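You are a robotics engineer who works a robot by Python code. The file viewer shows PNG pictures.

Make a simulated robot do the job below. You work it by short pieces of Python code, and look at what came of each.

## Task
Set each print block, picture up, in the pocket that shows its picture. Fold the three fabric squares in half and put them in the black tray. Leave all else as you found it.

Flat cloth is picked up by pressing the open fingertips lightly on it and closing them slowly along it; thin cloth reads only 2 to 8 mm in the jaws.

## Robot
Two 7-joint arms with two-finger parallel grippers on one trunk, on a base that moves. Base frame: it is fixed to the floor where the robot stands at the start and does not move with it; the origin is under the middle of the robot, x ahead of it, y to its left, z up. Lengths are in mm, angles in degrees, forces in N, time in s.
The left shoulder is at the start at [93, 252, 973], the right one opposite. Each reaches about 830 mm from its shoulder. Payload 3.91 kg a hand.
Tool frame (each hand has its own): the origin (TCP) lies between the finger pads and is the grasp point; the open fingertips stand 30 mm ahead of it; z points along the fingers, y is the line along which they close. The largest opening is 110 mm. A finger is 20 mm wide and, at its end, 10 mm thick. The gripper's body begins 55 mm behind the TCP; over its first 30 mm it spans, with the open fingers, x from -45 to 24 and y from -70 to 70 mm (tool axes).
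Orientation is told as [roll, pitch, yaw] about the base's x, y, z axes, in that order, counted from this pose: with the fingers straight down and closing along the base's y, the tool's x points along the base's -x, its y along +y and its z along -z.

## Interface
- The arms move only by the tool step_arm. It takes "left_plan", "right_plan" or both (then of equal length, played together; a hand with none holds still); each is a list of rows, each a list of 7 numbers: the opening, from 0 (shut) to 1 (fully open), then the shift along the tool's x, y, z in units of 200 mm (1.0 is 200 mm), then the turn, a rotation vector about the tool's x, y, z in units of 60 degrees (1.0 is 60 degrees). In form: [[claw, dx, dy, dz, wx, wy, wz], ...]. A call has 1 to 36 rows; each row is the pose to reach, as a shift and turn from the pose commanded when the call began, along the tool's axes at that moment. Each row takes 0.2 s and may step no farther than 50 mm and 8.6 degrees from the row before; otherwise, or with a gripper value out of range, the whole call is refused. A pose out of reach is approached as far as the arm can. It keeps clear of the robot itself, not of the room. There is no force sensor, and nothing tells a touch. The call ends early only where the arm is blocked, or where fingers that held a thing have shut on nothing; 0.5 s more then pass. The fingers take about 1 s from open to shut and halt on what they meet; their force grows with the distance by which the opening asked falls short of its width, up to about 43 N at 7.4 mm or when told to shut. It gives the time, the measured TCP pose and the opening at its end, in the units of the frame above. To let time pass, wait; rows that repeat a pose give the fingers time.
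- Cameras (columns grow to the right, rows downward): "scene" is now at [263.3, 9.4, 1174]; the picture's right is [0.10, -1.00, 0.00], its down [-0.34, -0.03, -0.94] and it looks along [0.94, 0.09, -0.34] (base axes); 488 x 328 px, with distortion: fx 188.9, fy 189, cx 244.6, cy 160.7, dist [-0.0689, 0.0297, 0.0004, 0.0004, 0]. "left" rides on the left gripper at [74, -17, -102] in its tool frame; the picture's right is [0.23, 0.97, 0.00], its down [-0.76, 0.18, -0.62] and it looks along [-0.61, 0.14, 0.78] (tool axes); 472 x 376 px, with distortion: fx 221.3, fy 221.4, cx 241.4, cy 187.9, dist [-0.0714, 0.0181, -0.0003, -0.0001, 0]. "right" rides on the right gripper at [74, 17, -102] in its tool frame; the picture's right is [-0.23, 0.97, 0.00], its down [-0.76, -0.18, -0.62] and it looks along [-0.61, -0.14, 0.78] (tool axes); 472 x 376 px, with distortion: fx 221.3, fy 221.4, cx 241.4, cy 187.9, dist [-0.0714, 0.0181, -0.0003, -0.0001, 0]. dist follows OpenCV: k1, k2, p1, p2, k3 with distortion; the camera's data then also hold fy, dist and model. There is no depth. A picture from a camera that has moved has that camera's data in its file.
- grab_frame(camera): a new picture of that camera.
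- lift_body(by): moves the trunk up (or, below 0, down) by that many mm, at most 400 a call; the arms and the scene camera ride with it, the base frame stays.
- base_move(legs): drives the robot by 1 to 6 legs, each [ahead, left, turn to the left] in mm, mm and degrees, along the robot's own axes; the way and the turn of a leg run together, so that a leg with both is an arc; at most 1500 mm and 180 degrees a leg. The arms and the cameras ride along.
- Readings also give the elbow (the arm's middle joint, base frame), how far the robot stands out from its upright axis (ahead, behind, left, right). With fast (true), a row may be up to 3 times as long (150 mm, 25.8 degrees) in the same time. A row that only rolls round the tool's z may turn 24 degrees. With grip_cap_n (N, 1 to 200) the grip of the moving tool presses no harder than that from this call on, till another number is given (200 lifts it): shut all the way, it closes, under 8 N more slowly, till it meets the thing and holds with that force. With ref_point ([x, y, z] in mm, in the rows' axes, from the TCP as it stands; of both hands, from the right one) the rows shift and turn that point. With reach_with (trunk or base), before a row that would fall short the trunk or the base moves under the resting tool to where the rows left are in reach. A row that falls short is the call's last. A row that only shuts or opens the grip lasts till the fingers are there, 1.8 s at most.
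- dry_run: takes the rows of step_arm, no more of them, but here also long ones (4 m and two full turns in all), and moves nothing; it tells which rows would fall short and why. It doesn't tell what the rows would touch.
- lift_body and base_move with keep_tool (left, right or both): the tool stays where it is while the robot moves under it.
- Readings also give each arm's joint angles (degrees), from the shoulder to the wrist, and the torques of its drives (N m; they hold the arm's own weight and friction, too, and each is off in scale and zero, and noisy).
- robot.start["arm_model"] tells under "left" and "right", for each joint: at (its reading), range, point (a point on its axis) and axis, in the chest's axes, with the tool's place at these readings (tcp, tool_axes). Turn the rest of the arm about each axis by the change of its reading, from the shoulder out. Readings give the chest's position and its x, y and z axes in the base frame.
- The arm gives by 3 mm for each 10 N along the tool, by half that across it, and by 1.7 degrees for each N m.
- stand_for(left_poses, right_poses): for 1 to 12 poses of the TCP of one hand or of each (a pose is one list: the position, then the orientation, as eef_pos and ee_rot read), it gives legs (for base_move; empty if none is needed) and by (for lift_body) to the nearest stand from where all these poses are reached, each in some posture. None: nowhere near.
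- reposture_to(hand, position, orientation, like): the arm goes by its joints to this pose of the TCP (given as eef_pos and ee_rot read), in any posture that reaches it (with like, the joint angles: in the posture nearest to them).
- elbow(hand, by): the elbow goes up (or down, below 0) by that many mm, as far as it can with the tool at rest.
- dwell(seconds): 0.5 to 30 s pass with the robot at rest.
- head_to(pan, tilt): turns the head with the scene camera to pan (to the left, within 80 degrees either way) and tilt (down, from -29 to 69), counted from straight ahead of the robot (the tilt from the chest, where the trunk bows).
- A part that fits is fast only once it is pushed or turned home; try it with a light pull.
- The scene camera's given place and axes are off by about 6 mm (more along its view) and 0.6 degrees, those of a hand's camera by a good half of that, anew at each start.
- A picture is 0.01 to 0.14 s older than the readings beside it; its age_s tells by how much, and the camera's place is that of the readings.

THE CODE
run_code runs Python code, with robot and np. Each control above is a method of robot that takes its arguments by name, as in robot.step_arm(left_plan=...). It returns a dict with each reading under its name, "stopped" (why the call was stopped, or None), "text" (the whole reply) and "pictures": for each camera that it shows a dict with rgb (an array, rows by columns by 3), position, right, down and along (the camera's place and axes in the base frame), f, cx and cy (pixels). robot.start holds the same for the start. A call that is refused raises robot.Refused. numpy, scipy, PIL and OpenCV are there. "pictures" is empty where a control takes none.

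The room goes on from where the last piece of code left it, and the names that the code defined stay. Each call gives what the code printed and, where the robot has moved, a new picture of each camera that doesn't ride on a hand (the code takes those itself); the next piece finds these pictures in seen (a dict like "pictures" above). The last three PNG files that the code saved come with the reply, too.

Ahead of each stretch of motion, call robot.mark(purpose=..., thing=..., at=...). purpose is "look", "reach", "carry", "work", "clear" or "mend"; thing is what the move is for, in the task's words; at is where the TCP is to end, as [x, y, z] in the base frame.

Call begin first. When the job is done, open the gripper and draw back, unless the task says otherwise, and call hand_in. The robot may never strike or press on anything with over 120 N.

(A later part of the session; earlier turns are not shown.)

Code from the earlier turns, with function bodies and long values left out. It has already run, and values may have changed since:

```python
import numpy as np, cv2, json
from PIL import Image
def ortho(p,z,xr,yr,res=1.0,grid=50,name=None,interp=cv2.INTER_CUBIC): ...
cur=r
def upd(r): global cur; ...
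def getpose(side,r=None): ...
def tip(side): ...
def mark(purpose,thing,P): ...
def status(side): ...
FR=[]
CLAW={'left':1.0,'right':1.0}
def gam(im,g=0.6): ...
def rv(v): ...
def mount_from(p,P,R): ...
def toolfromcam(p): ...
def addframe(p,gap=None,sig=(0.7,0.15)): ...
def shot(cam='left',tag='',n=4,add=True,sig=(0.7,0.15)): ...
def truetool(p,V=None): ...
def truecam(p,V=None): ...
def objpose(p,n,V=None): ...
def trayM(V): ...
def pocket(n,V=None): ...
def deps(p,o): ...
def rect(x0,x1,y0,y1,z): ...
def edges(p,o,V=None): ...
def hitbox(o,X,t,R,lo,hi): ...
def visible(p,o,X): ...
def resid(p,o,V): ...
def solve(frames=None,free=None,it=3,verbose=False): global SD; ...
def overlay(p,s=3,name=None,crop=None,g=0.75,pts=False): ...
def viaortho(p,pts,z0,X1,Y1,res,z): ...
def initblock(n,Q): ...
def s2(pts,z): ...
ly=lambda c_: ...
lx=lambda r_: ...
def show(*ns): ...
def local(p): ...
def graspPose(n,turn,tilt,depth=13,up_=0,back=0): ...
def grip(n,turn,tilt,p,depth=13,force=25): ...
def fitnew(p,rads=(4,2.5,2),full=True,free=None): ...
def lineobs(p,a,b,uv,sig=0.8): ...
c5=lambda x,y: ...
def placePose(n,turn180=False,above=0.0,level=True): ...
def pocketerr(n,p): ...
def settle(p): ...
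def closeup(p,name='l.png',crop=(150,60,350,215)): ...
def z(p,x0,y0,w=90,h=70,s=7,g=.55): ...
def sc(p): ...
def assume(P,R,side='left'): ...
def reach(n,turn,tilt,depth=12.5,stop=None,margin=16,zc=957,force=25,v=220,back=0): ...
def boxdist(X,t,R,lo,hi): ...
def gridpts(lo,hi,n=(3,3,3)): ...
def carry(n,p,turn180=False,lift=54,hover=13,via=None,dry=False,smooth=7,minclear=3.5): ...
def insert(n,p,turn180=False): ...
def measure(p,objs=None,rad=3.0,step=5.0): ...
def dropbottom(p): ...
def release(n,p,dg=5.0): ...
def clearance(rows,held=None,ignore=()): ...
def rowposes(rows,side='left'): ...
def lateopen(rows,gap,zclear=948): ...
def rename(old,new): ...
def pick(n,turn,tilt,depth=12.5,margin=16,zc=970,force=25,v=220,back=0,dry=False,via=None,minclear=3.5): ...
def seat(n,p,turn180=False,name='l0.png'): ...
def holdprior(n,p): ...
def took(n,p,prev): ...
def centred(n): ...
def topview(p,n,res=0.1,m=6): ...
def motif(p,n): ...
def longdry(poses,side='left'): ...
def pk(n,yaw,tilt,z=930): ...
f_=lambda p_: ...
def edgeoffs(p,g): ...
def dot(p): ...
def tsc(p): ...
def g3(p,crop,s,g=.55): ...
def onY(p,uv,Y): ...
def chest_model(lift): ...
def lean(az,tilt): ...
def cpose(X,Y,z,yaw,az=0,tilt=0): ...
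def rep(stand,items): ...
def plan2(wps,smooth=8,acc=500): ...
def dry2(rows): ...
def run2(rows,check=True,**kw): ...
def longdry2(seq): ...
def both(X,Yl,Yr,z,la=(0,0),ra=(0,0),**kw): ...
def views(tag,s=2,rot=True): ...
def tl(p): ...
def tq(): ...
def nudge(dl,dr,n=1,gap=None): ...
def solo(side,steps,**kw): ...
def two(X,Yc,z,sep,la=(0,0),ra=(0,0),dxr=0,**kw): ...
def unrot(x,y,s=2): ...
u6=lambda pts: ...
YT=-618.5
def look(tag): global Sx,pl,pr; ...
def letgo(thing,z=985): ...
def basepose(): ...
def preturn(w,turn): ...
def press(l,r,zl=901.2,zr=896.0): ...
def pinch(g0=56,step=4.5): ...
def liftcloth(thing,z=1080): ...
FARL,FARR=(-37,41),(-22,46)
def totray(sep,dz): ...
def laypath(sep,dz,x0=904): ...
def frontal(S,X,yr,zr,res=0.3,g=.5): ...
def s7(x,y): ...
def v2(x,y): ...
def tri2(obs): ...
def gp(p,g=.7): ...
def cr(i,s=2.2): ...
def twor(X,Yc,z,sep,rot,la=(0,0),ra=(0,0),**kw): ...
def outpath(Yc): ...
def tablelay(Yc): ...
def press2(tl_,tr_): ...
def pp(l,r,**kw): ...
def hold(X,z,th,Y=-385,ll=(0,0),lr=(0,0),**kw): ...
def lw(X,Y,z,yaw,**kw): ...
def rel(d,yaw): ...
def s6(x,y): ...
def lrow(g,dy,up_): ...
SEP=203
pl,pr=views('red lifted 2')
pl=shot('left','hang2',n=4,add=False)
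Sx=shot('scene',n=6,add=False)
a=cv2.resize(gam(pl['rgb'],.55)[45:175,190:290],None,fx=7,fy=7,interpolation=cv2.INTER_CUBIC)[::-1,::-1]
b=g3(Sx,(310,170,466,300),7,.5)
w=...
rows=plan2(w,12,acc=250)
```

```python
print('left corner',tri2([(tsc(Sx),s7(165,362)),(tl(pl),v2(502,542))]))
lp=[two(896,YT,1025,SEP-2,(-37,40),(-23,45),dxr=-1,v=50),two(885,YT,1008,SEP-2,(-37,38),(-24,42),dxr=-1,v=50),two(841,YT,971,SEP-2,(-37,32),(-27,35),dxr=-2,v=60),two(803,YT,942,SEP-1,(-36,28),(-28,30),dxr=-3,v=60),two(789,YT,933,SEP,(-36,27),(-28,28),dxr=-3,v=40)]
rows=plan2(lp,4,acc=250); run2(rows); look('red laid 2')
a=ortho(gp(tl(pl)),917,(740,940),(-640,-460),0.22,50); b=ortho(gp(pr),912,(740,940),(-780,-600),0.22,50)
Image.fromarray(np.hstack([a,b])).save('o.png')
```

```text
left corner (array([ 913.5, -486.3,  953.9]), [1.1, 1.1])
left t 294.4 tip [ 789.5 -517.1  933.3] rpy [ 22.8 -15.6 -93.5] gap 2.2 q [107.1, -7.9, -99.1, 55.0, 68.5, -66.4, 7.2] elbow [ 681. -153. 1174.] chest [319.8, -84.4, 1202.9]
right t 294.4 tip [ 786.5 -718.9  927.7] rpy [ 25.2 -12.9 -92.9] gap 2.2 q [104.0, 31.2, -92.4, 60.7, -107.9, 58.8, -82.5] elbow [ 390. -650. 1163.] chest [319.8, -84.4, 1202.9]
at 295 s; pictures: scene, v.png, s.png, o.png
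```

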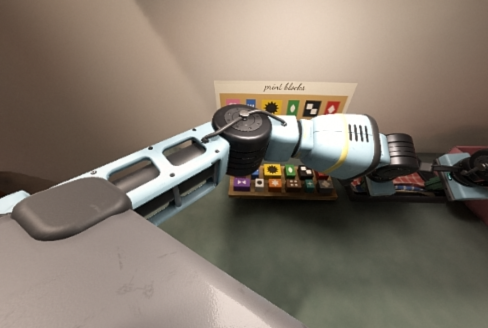

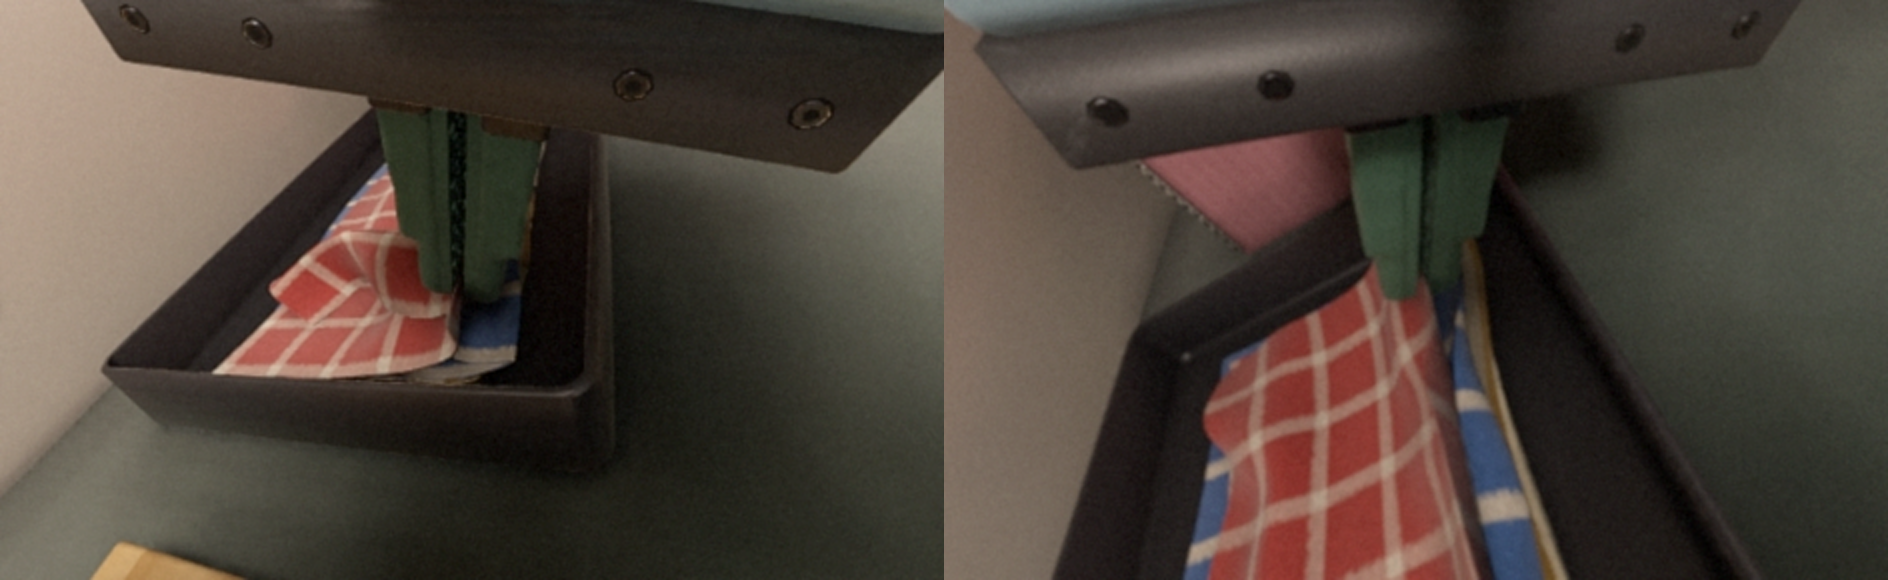

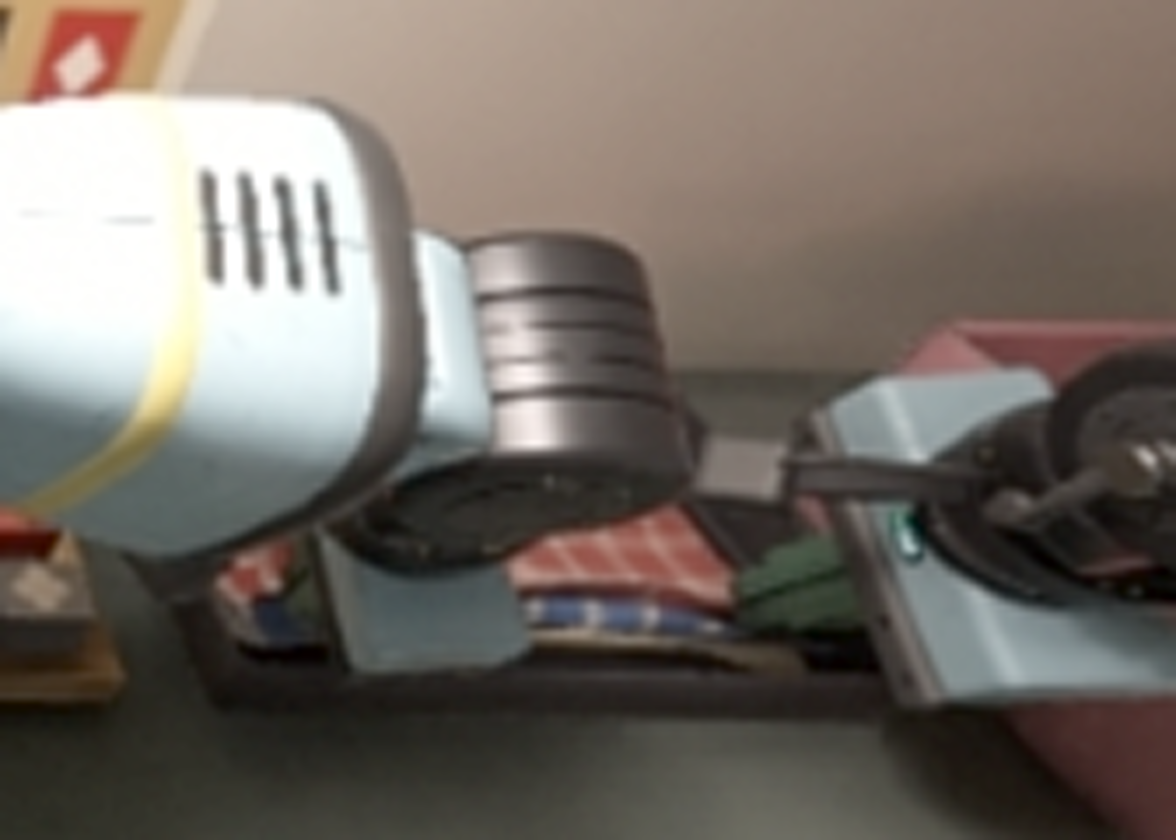

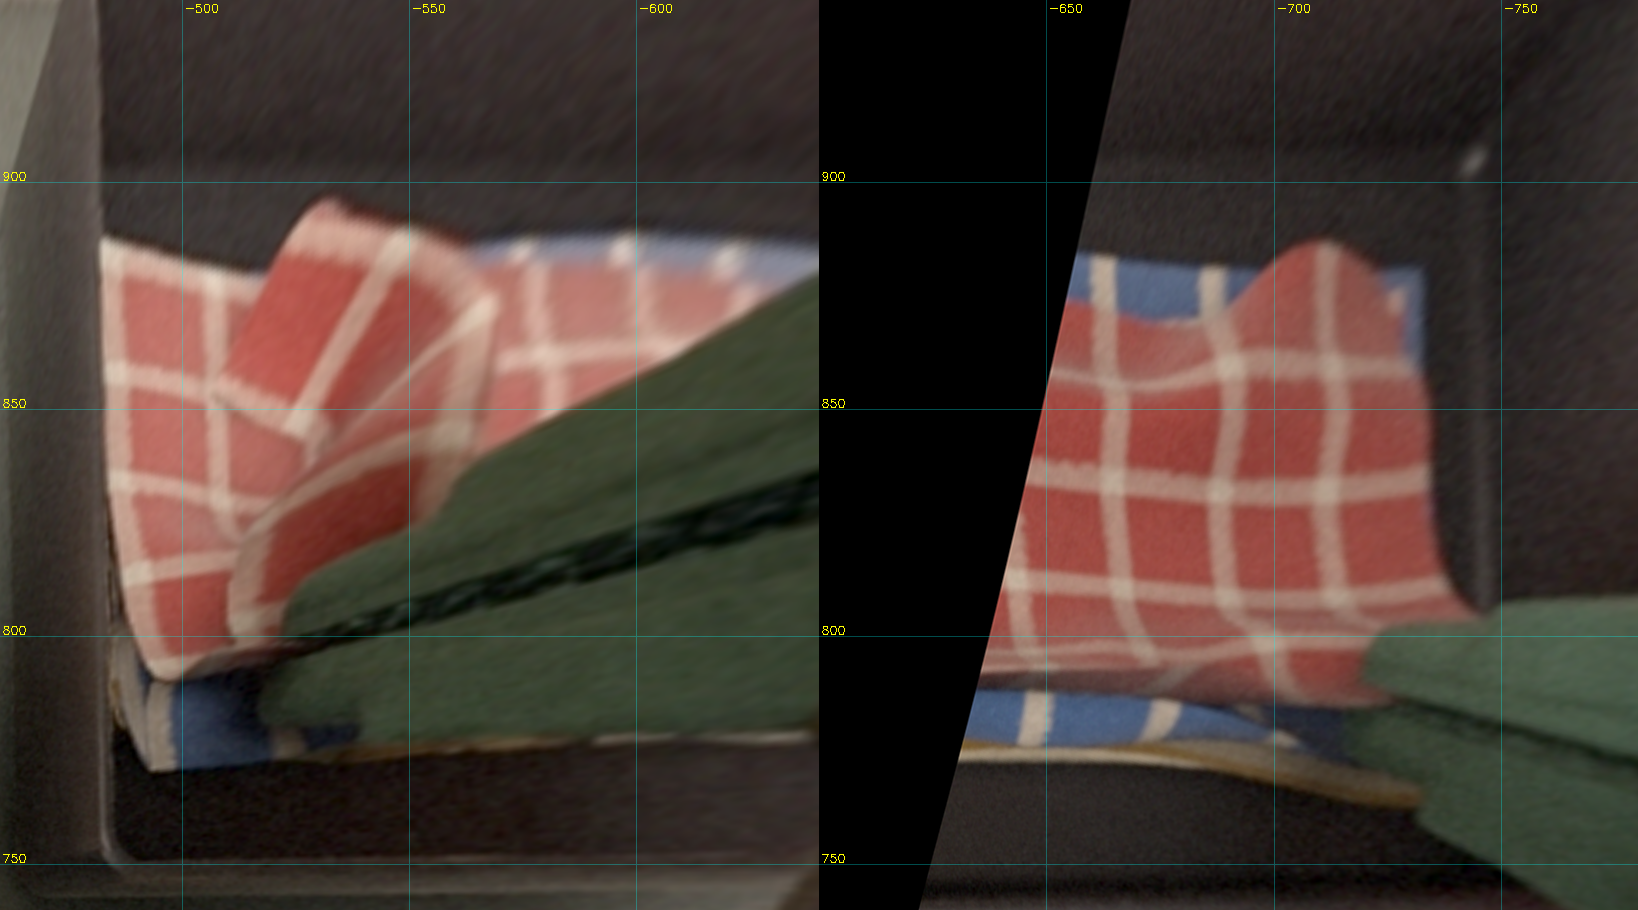

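```python
pl=shot('left','laid2 b',n=6,add=False); pr=shot('right','laid2 b',n=6,add=False)
a=cv2.resize(gam(pl['rgb'],.7)[90:210,225:375],None,fx=7,fy=7,interpolation=cv2.INTER_CUBIC)[::-1,::-1]
b=cv2.resize(gam(pr['rgb'],.7)[0:168,200:360],None,fx=5,fy=5,interpolation=cv2.INTER_CUBIC)[::-1,::-1]
Image.fromarray(np.hstack([a,b])).save('z.png')
```

```text
at 295 s; pictures: z.png
```

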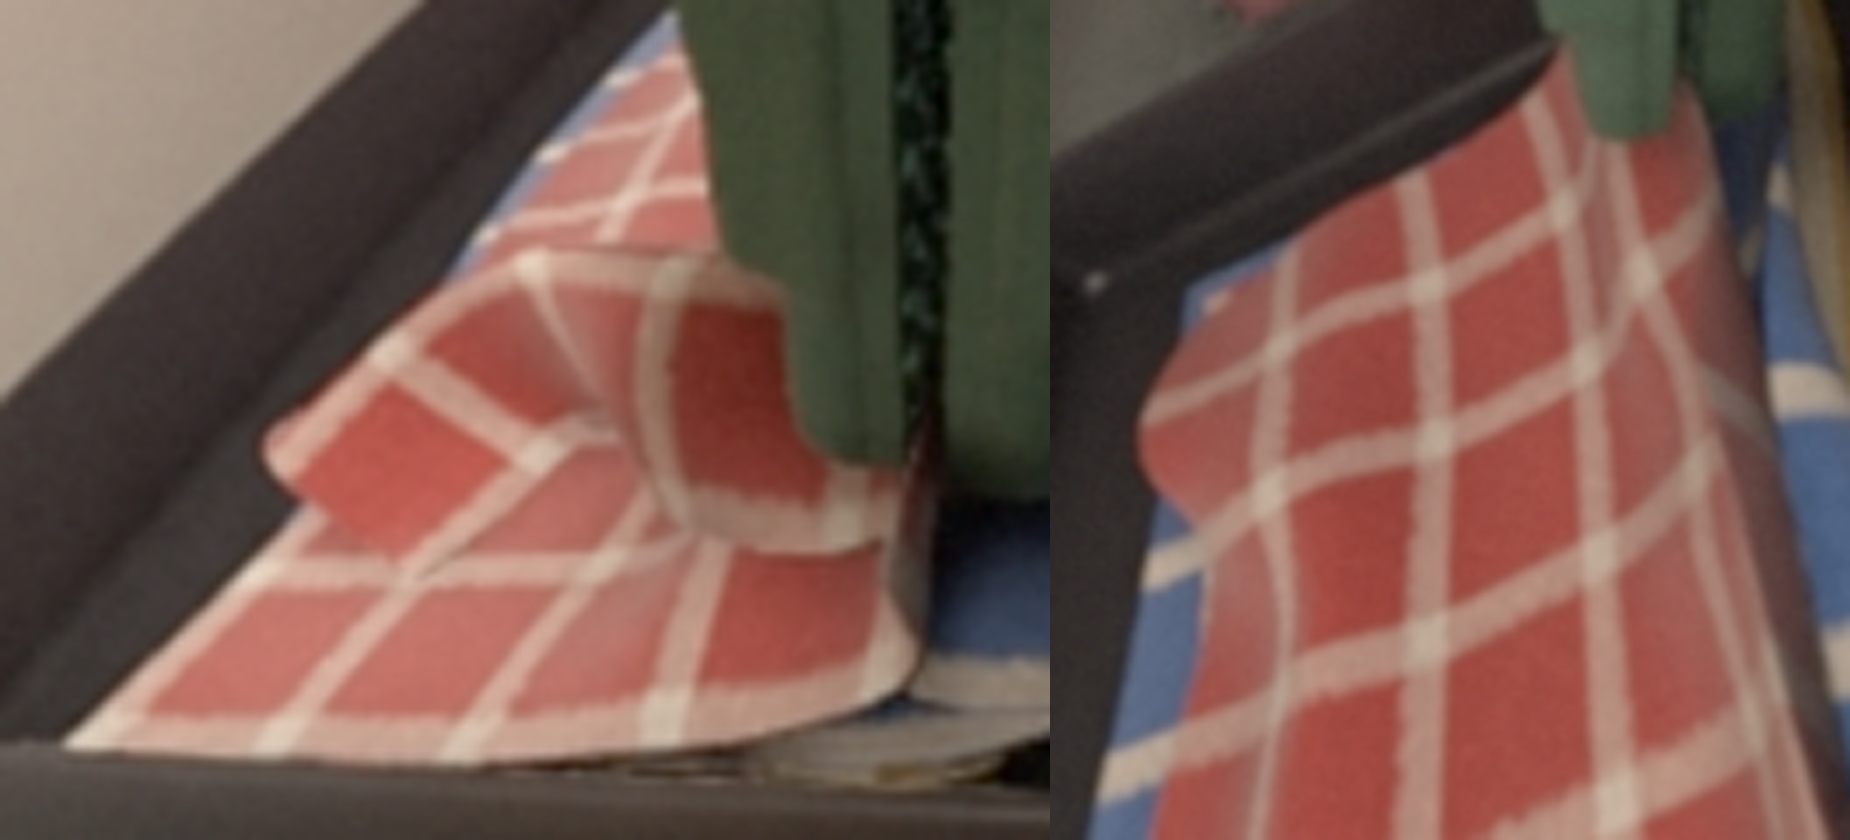

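```python
letgo('red fabric square'); look('red released')
a=cv2.resize(gam(pl['rgb'],.7)[55:175,215:365],None,fx=7,fy=7,interpolation=cv2.INTER_CUBIC)[::-1,::-1]
b=cv2.resize(gam(pr['rgb'],.7)[0:168,200:360],None,fx=5,fy=5,interpolation=cv2.INTER_CUBIC)[::-1,::-1]
Image.fromarray(np.hstack([a,b])).save('z.png')
```

```text
left t 296.6 tip [ 765.1 -508.2  984.7] rpy [ 22.8 -15.7 -93.5] gap 18.3 q [112.2, -5.0, -96.1, 64.8, 69.5, -72.7, 11.9] elbow [ 693. -141. 1203.] chest [320.1, -84.2, 1202.2]
right t 296.6 tip [ 761.7 -711.7  979. ] rpy [ 25.2 -12.9 -93. ] gap 18.2 q [109.9, 37.3, -93.6, 72.1, -106.8, 64.0, -78.1] elbow [ 362. -671. 1192.] chest [320.1, -84.2, 1202.2]
at 297 s; pictures: scene, v.png, s.png, z.png
```

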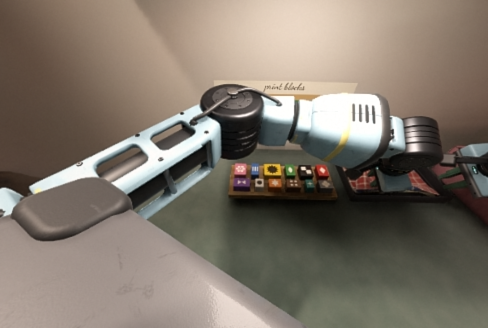

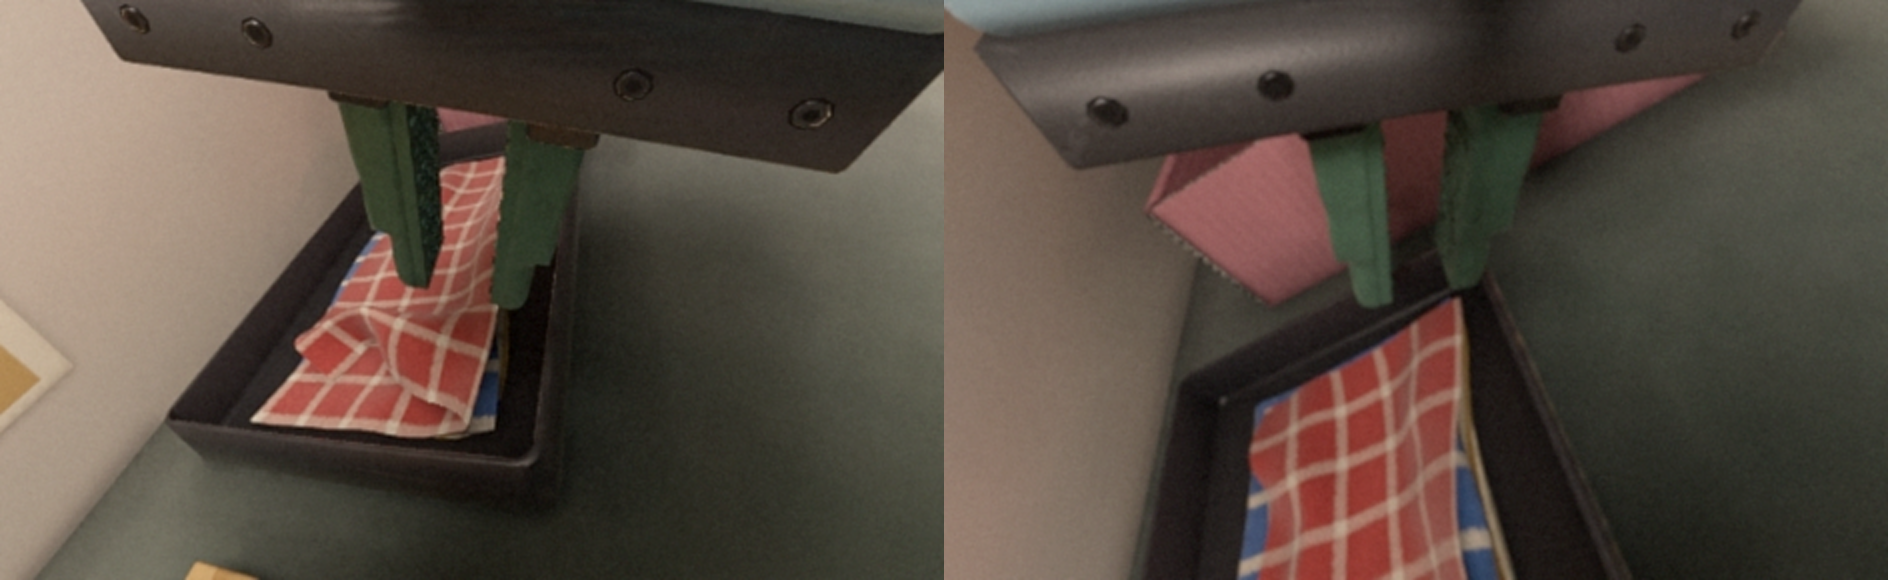

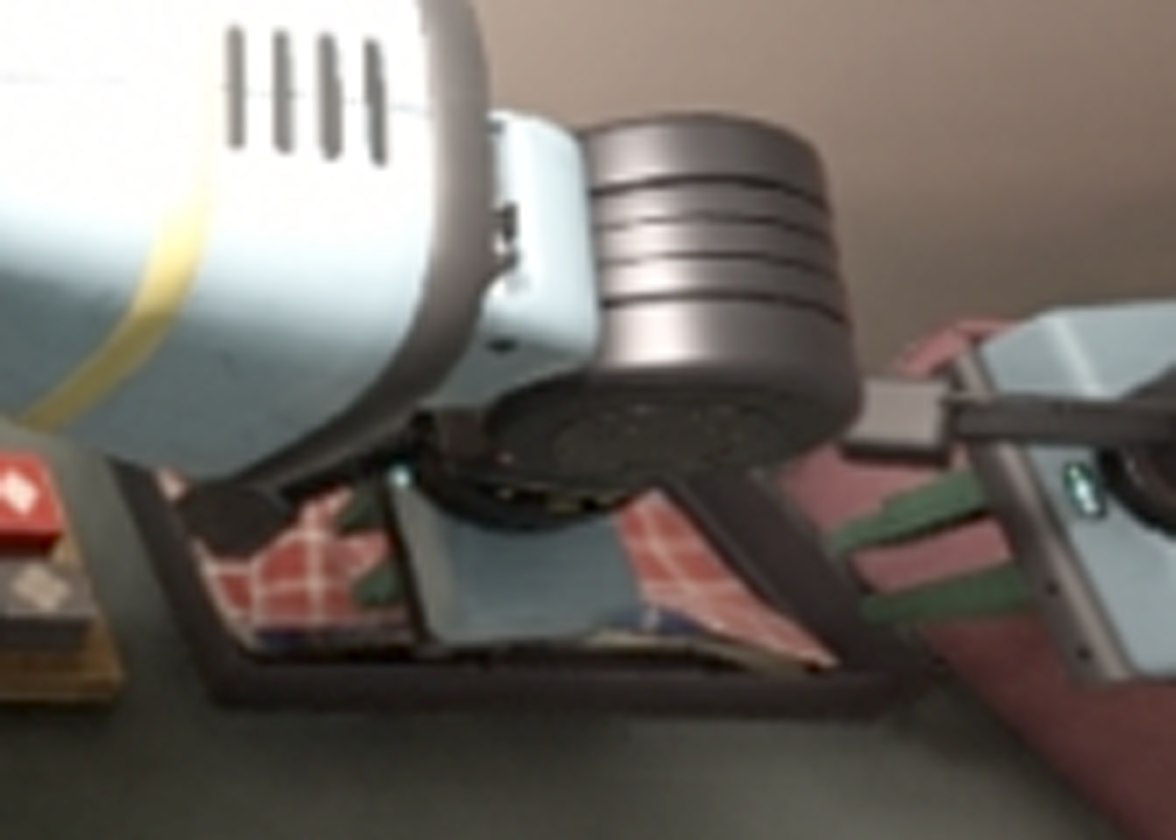

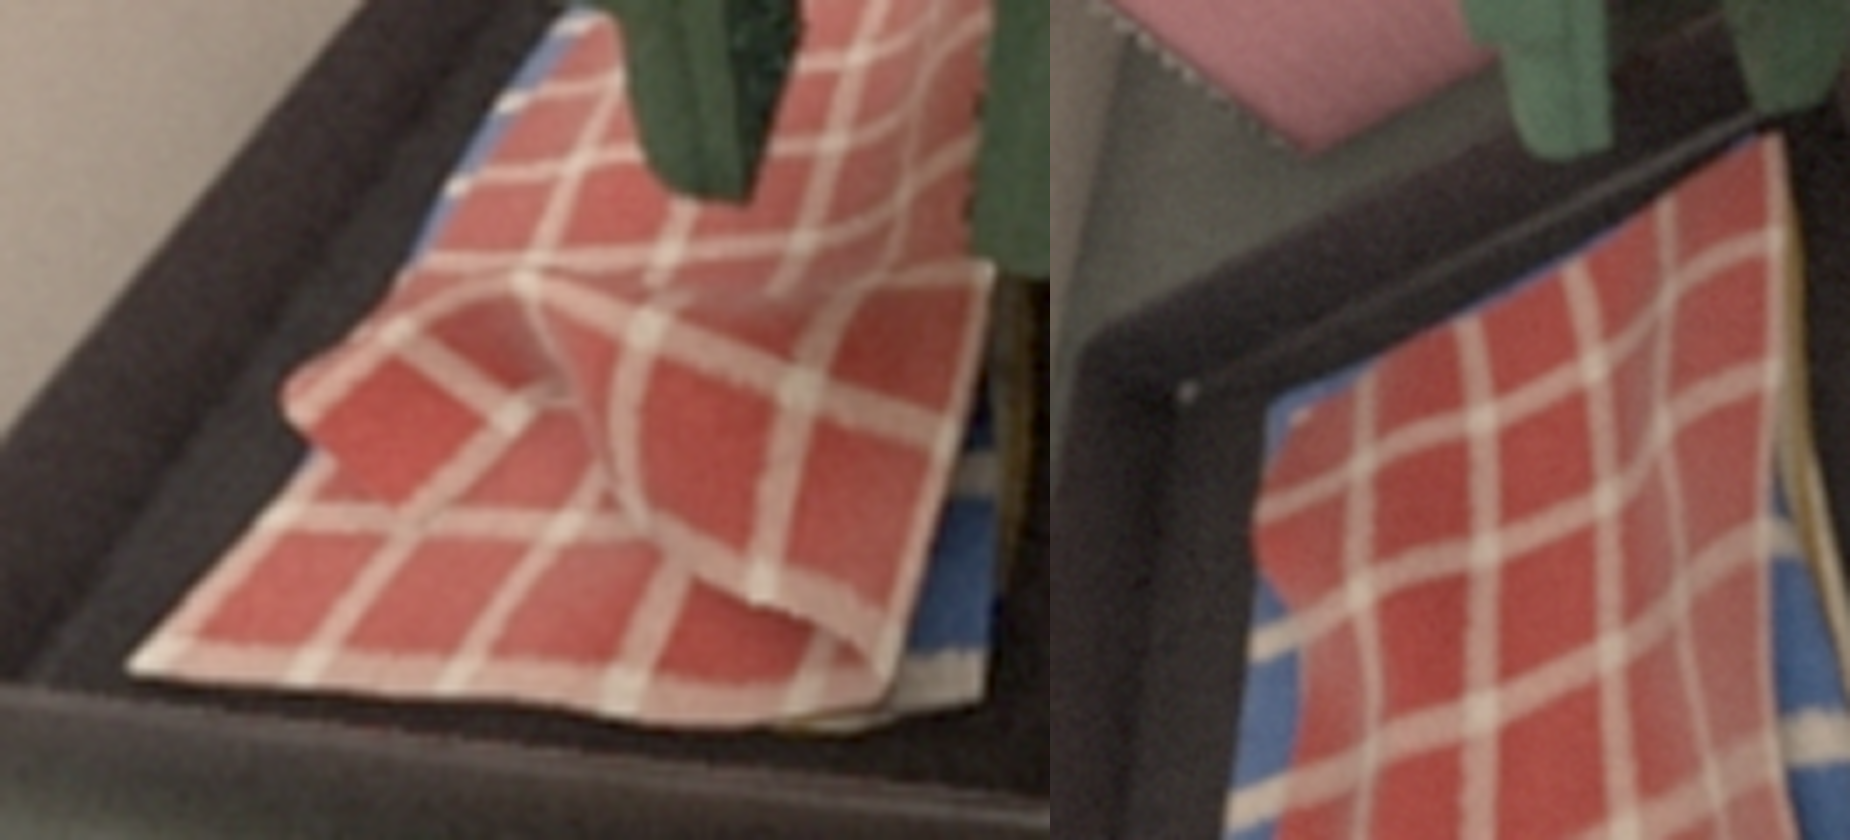

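```python
A_=tl([p for p in FR if p['tag']=='laid2 b' and p['cam']=='left'][-1]); B_=tl(pl)
def ca(x,y): return [375-(x+.5)/7-.5,210-(y+.5)/7-.5]
def cb(x,y): return [365-(x+.5)/7-.5,175-(y+.5)/7-.5]
for nm,a,b in [('ridge hem',(272,452),(293,402)),('ridge s1',(388,350),(400,332)),('ridge s2',(528,266),(525,280)),('flap s1',(540,452),(510,412)),('flap end',(410,575),(405,520)),('flap s2',(605,428),(570,392)),('bottom corner',(62,745),(128,667)),('bottom u25 hem',(272,570),(283,513)),('bottom u25 s8',(590,572),(555,525))]:
    print(nm,tri2([(A_,ca(*a)),(B_,cb(*b))]))
print(A_['position'],B_['position'])
Image.fromarray(ortho(gp(B_),915,(750,920),(-620,-460),0.2,25)).save('o.png')
```

```text
ridge hem (array([ 893.7, -529.8,  915.6]), [0.7, 0.7])
ridge s1 (array([ 865.8, -531.8,  929.9]), [1.2, 1.2])
ridge s2 (array([ 839.4, -532.7,  939.6]), [1.6, 1.6])
flap s1 (array([ 857. , -535.2,  908.6]), [0.1, 0.1])
flap end (array([ 867.3, -516.3,  906.5]), [0.1, 0.1])
flap s2 (array([ 848.1, -538.9,  909. ]), [0.6, 0.6])
bottom corner (array([ 896.1, -486.1,  911.3]), [0.1, 0.1])
bottom u25 hem (array([ 889. , -515.3,  908.1]), [0.4, 0.4])
bottom u25 s8 (array([ 841.5, -517.7,  905.7]), [0.2, 0.2])
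[ 731.6  -414.08 1021.05] [ 707.2  -405.33 1072.45]
at 297 s; pictures: o.png
```

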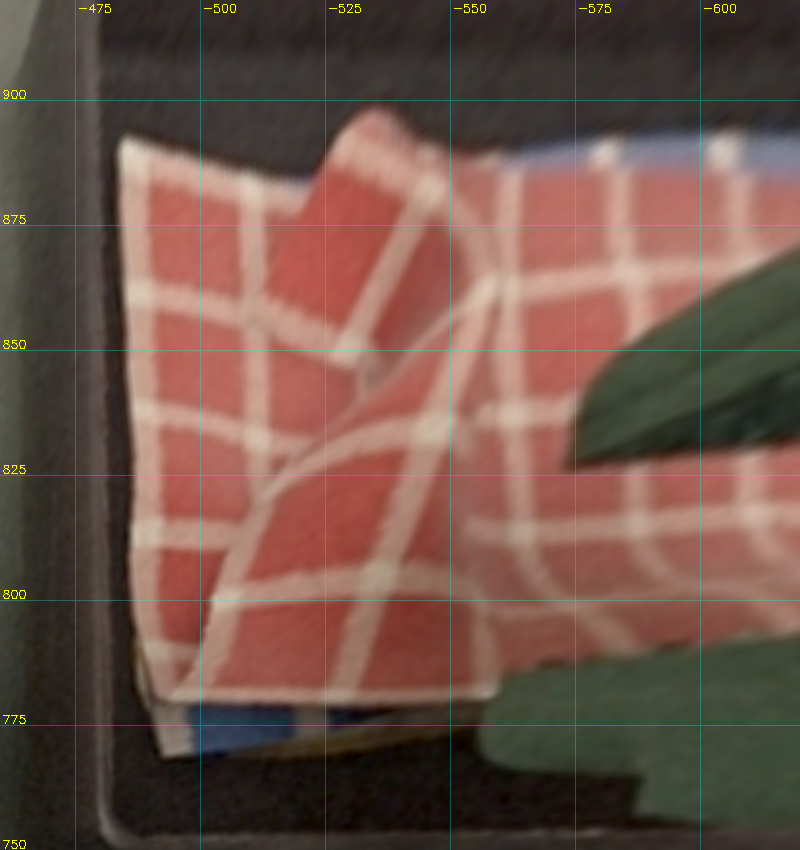

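```python
Rp=getpose('right')
for az,t in [(-37,30),(-45,30),(-50,33),(-45,36),(-50,38),(-50,42)]:
    seq=[dict(left=cpose(X,Y,z_,-90,az,t),right=Rp) for X,Y,z_ in [(850,-520,965),(871,-528,940),(871,-528,917),(890,-499,917),(885,-497,960)]]
    print(az,t,longdry2(seq)[:260])
```

```text
-37 30 left hand would fall short: row 3 (row 3: the arm would meet the robot's body; short by 18.0 mm and 0.0 degrees; another posture of the arm reaches the last pose; with reach_with the robot looks for a place from which the rows are in reach)
-45 30 every row is in reach
-50 33 every row is in reach
-45 36 every row is in reach
-50 38 every row is in reach
-50 42 every row is in reach
at 297 s; pictures: scene
```

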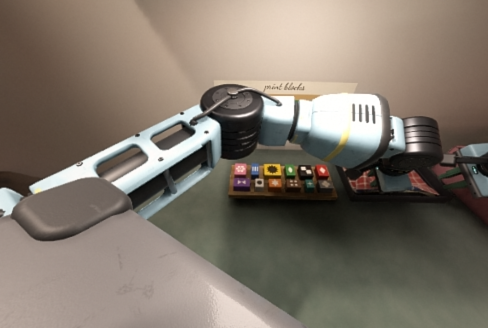

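```python
LE=(-45,32)
def lonly(wps,gap,smooth=4,acc=300):
    Rp=getpose('right'); CLAW['left']=gap/110
    rows=plan2([dict(left=cpose(X,Y,z_,yaw,*le),right=Rp,v=v) for X,Y,z_,yaw,le,v in wps],smooth,acc)['left']
    t_=robot.dry_run(left_plan=rows)['text']; assert 'every row' in t_,t_
    upd(robot.step_arm(left_plan=rows)); status('left'); print(cur['left_joint torques'])
mark('mend','red fabric square',cpose(871,-528,918,-90,*LE)[0])
lonly([(845,-513,978,-90,(-43,31),130),(868,-524,948,-90,LE,70)],0)
def lview(tag):
    global pl,Sx
    pl=shot('left',tag,n=4,add=False); Sx=shot('scene',n=3,add=False)
    a=cv2.resize(gam(pl['rgb'],.7)[60:200,150:340],None,fx=6,fy=6,interpolation=cv2.INTER_CUBIC)[::-1,::-1]
    b=ortho(gp(tl(pl)),913,(752,920),(-600,-460),0.2,25)
    Image.fromarray(np.hstack([a,b])).save('z.png')
lview('hover corner')
```

```text
left t 298.7 tip [ 867.5 -523.7  947.4] rpy [ 23.7 -21.8 -94.5] gap 0.0 q [105.1, -8.2, -93.9, 39.3, 70.8, -57.5, -8.2] elbow [ 680. -154. 1166.] chest [319.8, -84.0, 1203.1]
[22.86, 0.02, 5.99, -0.1, -0.27, 0.49, -0.01]
at 299 s; pictures: scene, z.png
```

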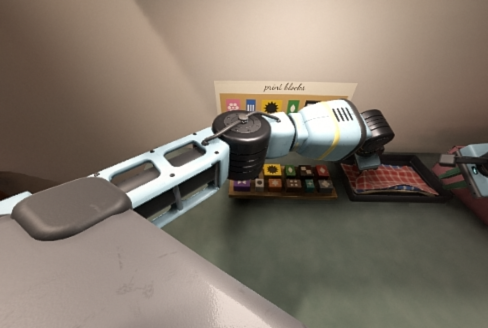

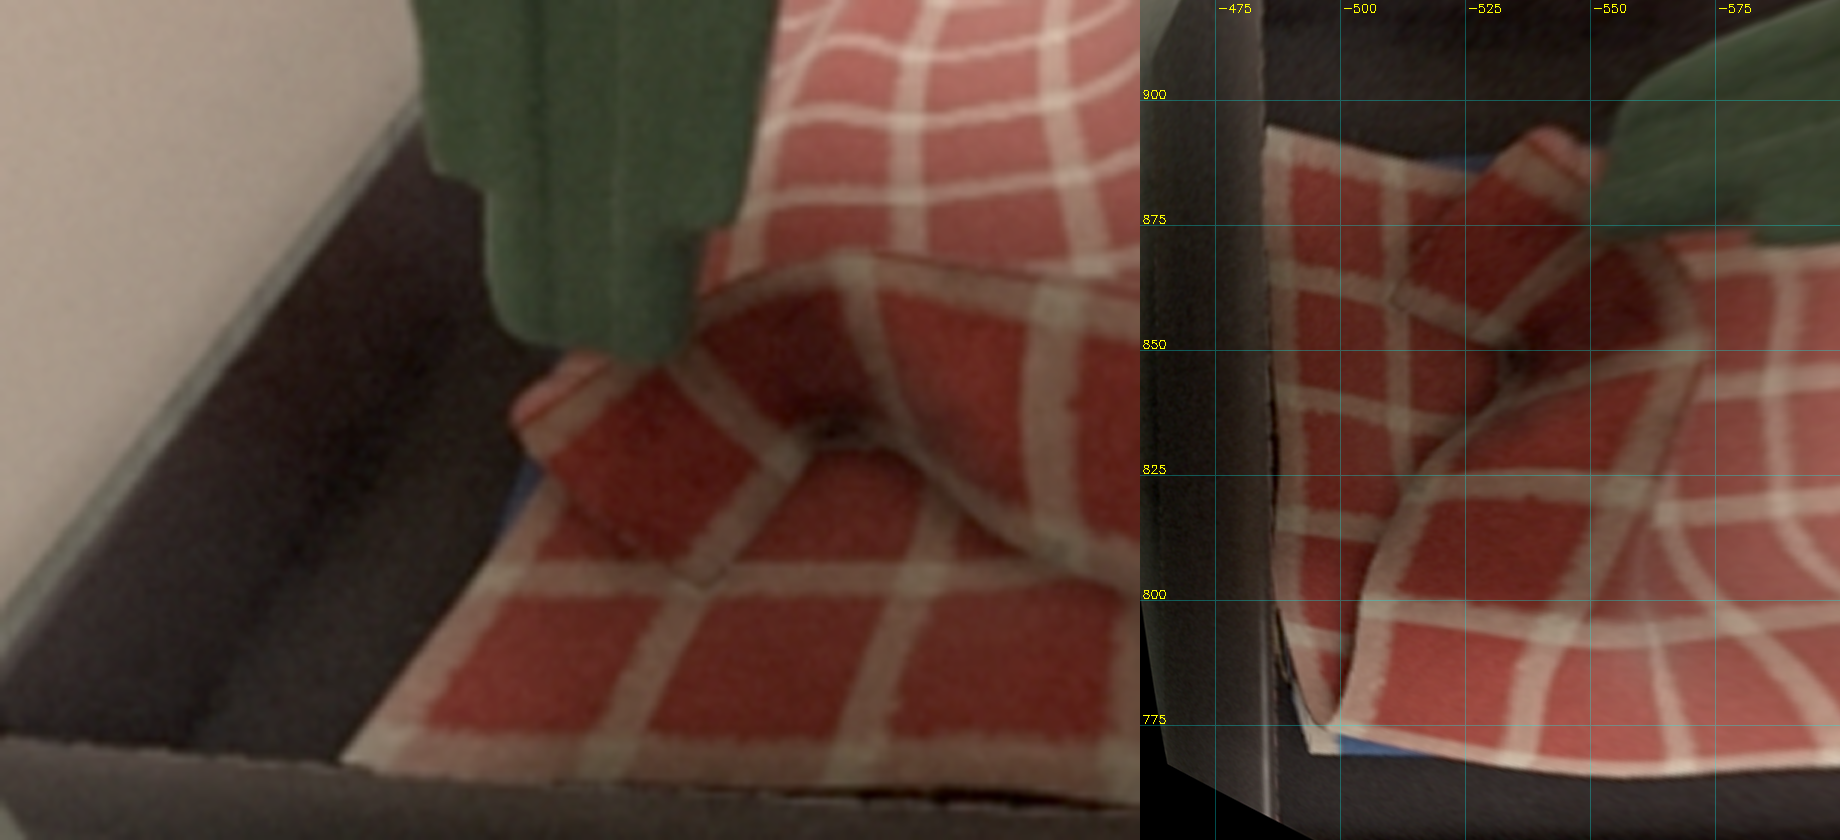

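```python
C_=tl(pl)
def cc(x,y): return [340-(x+.5)/6-.5,200-(y+.5)/6-.5]
for nm,c,b in [('ridge hem',(522,425),(293,402)),('ridge s2',(850,275),(525,280)),('ridge s3',(1060,303),(648,328)),('flap s1',(785,460),(510,412)),('flap end',(690,585),(405,520)),('edge s3',(1070,548),(635,505)),('bottom corner',(340,762),(128,667)),('bottom u25 hem',(490,580),(283,513)),('bottom u25 s8',(922,577),(555,525))]:
    print(nm,tri2([(C_,cc(*c)),(B_,cb(*b))]))
Image.fromarray(g3(Sx,(330,140,460,215),10,.65)).save('s.png')
```

```text
ridge hem (array([ 883. , -523.5,  924.6]), [0.4, 0.4])
ridge s2 (array([ 843.1, -538.5,  933.8]), [0.4, 0.4])
ridge s3 (array([ 819.5, -530.5,  933.2]), [0.2, 0.2])
flap s1 (array([ 855.5, -533.9,  909.7]), [0.4, 0.4])
flap end (array([ 863.2, -513.4,  910.3]), [0.5, 0.5])
edge s3 (array([ 821.1, -513.3,  916.7]), [0.7, 0.7])
bottom corner (array([ 895.7, -486.1,  911.6]), [0.0, 0.0])
bottom u25 hem (array([ 890.8, -515.9,  906.7]), [0.0, 0.0])
bottom u25 s8 (array([ 836.7, -513.7,  911.3]), [0.2, 0.2])
at 299 s; pictures: s.png
```

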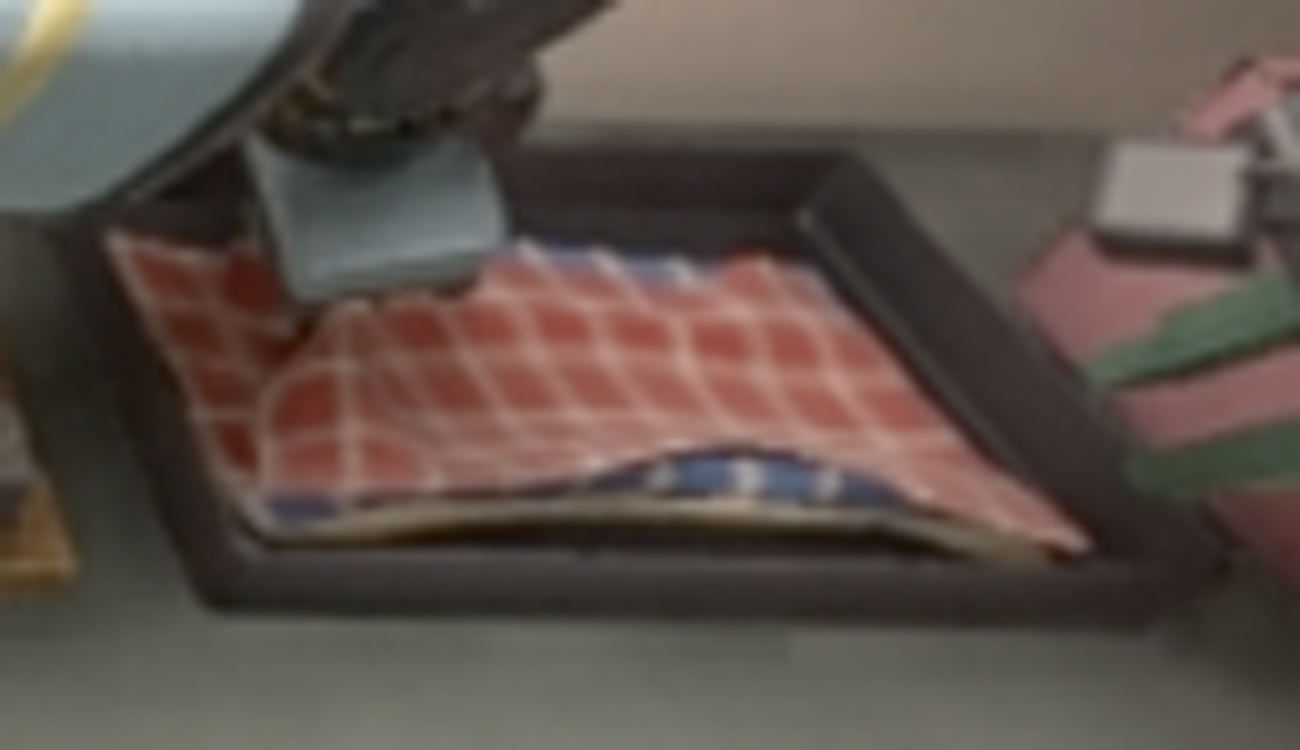

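```python
lonly([(872,-527,932,-90,LE,50),(873,-528,916,-90,LE,25)],0,2)
print('off',tip('left')-[873,-528,916]); lview('touch corner')
```

```text
left t 300.3 tip [ 872.5 -528.5  916.3] rpy [ 23.7 -21.8 -94.5] gap 0.0 q [101.6, -12.1, -93.3, 30.4, 70.6, -54.2, -12.9] elbow [ 662. -170. 1147.] chest [319.8, -84.1, 1203.1]
[22.29, -0.36, 4.7, 0.11, -0.18, 0.43, -0.01]
off [-0.47 -0.52  0.29]
at 300 s; pictures: scene, z.png
```

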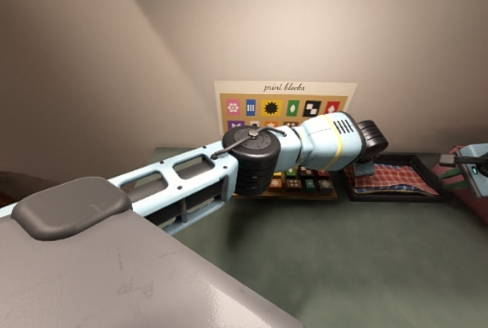

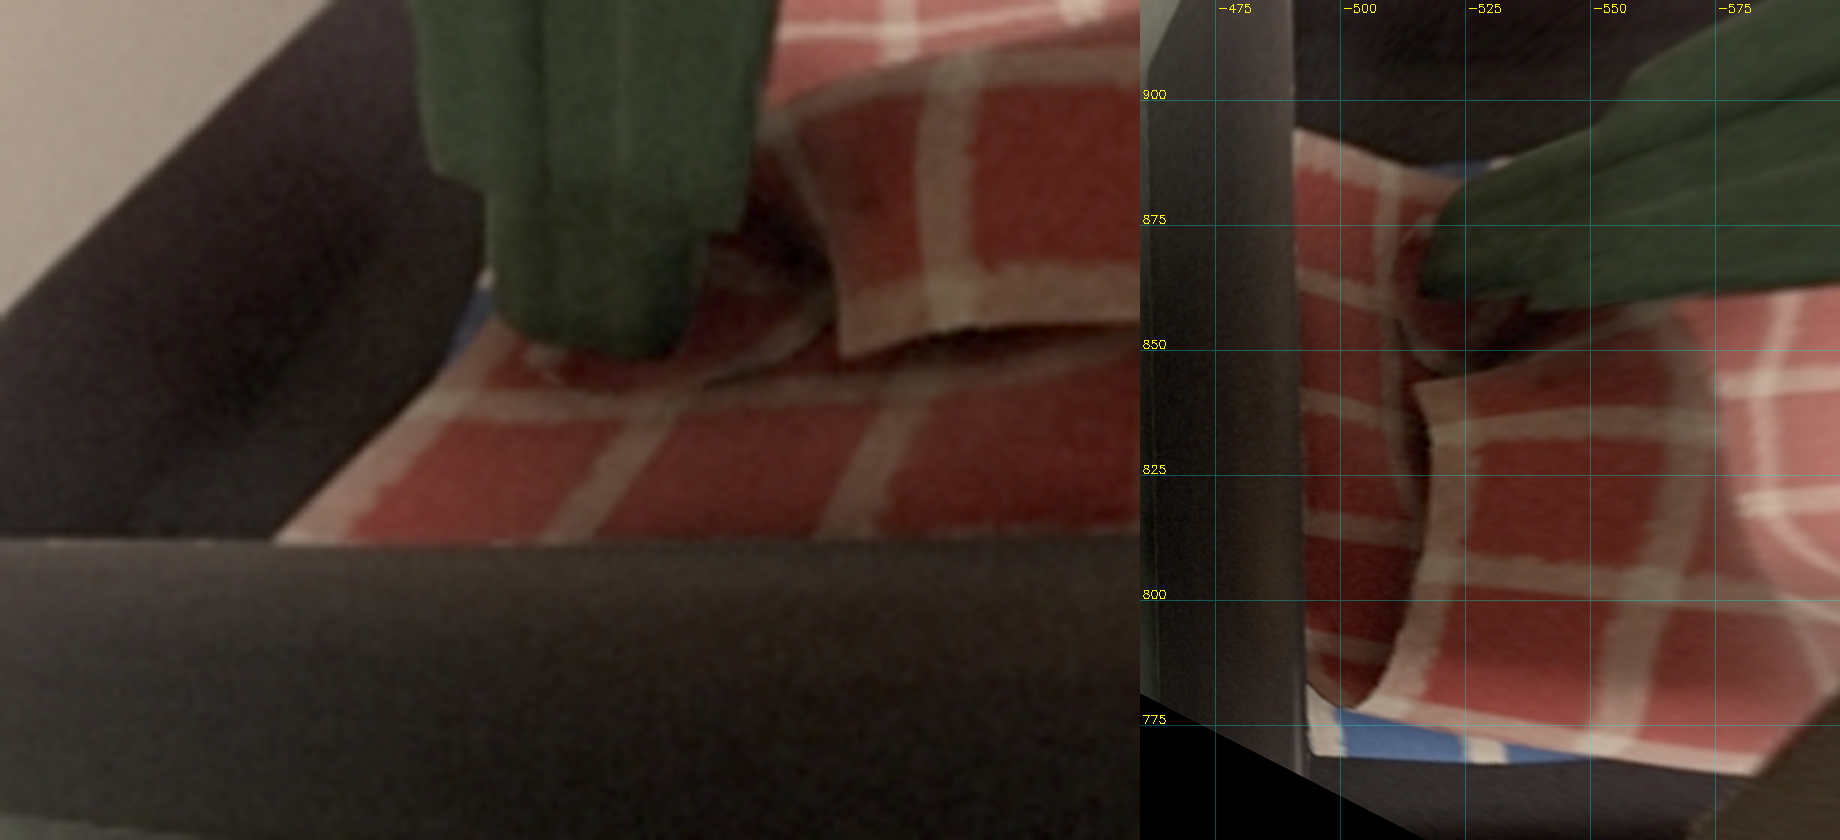

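```python
def stroke(ds,yaws=None):
    R0=getpose('left')[1]; rows=[]
    for i,d in enumerate(ds):
        rv_=np.zeros(3) if yaws is None else R0.T@np.array([0,0,yaws[i]])
        rows.append([float(x) for x in [0]+list(R0.T@np.array(d,float)/200)+list(rv_/60)])
    upd(robot.step_arm(left_plan=rows,ref_point=[0,0,30])); status('left'); print(cur['left_joint torques'])
stroke([(1,1,-1.2),(5,5,-1.2),(9,10,-1.2),(11,13,-1.2)]); lview('stroke 1')
```

```text
left t 301.5 tip [ 883.  -516.4  916.1] rpy [ 23.6 -21.9 -94.6] gap 0.0 q [101.6, -9.0, -93.0, 33.9, 70.1, -54.1, -12.6] elbow [ 674. -157. 1147.] chest [319.5, -84.1, 1203.1]
[21.36, 0.46, 5.21, -0.43, -0.12, 0.22, -0.14]
at 302 s; pictures: scene, z.png
```

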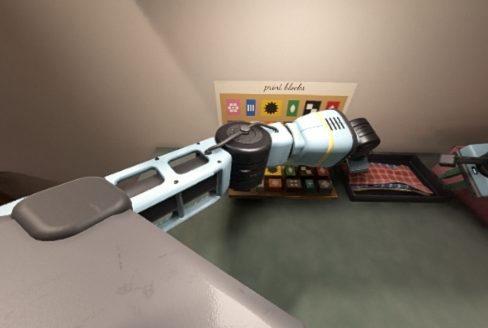

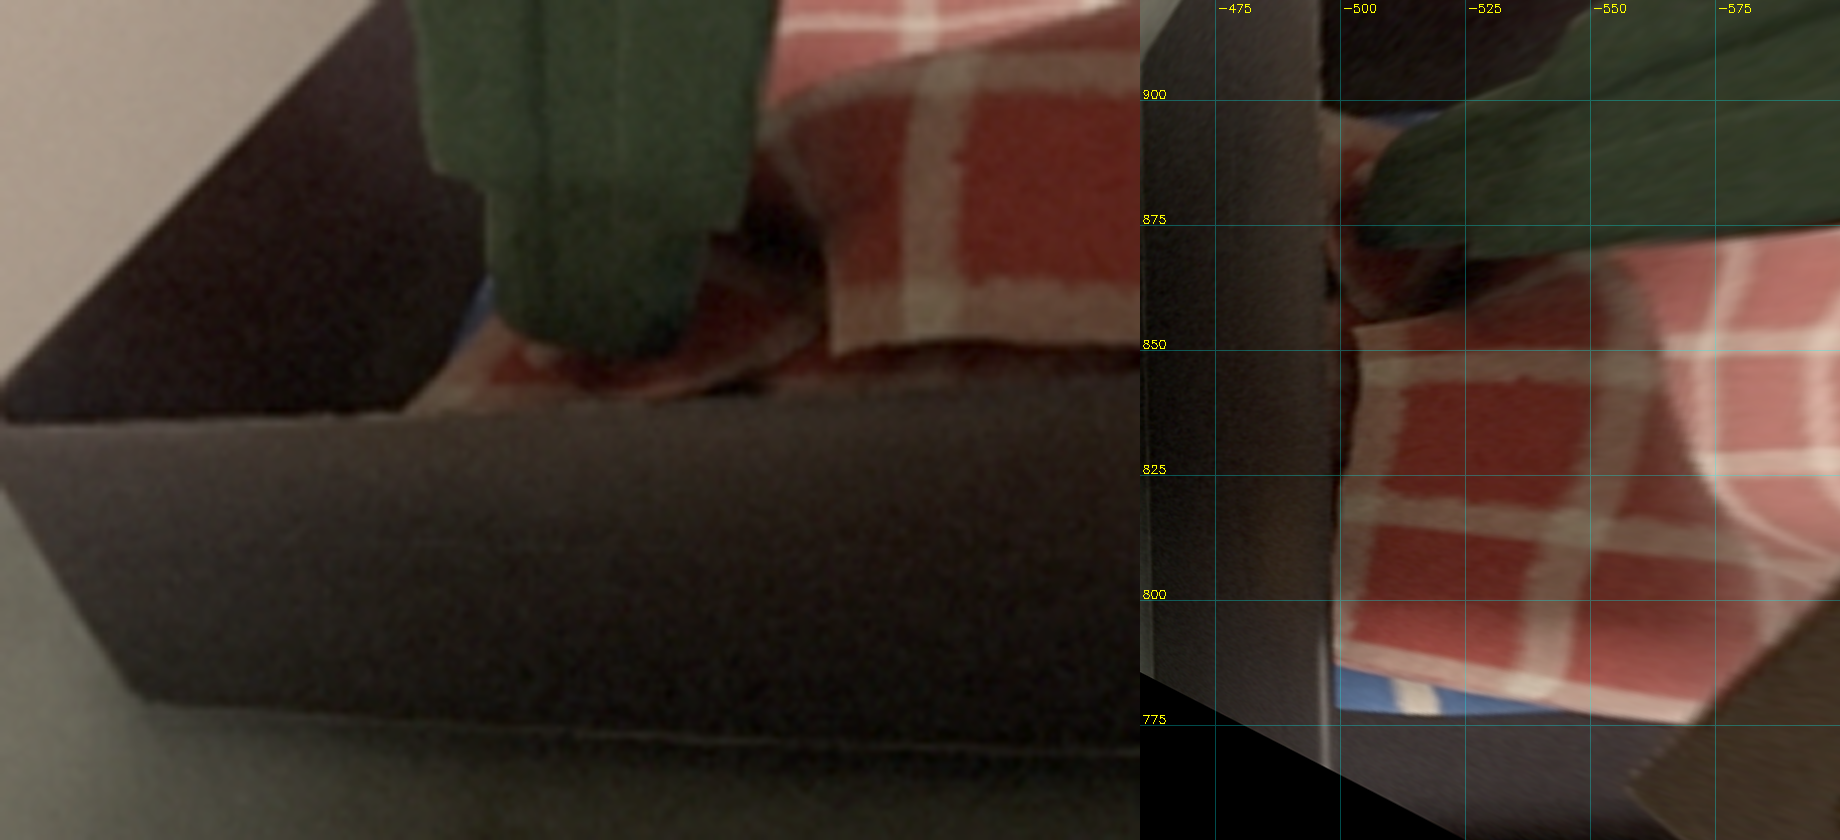

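```python
Sp=[p for p in FR if p['cam']=='scene'][-2]
Image.fromarray(np.vstack([g3(Sp,(330,145,460,210),10,.6),g3(Sx,(330,145,460,210),10,.6)])).save('s.png')
pr=shot('right','stroke 1',n=3,add=False); Image.fromarray(cv2.resize(gam(pr['rgb'],.7)[0:168,200:360],None,fx=5,fy=5,interpolation=cv2.INTER_CUBIC)[::-1,::-1]).save('z.png')
```

```text
at 302 s; pictures: s.png, z.png
```

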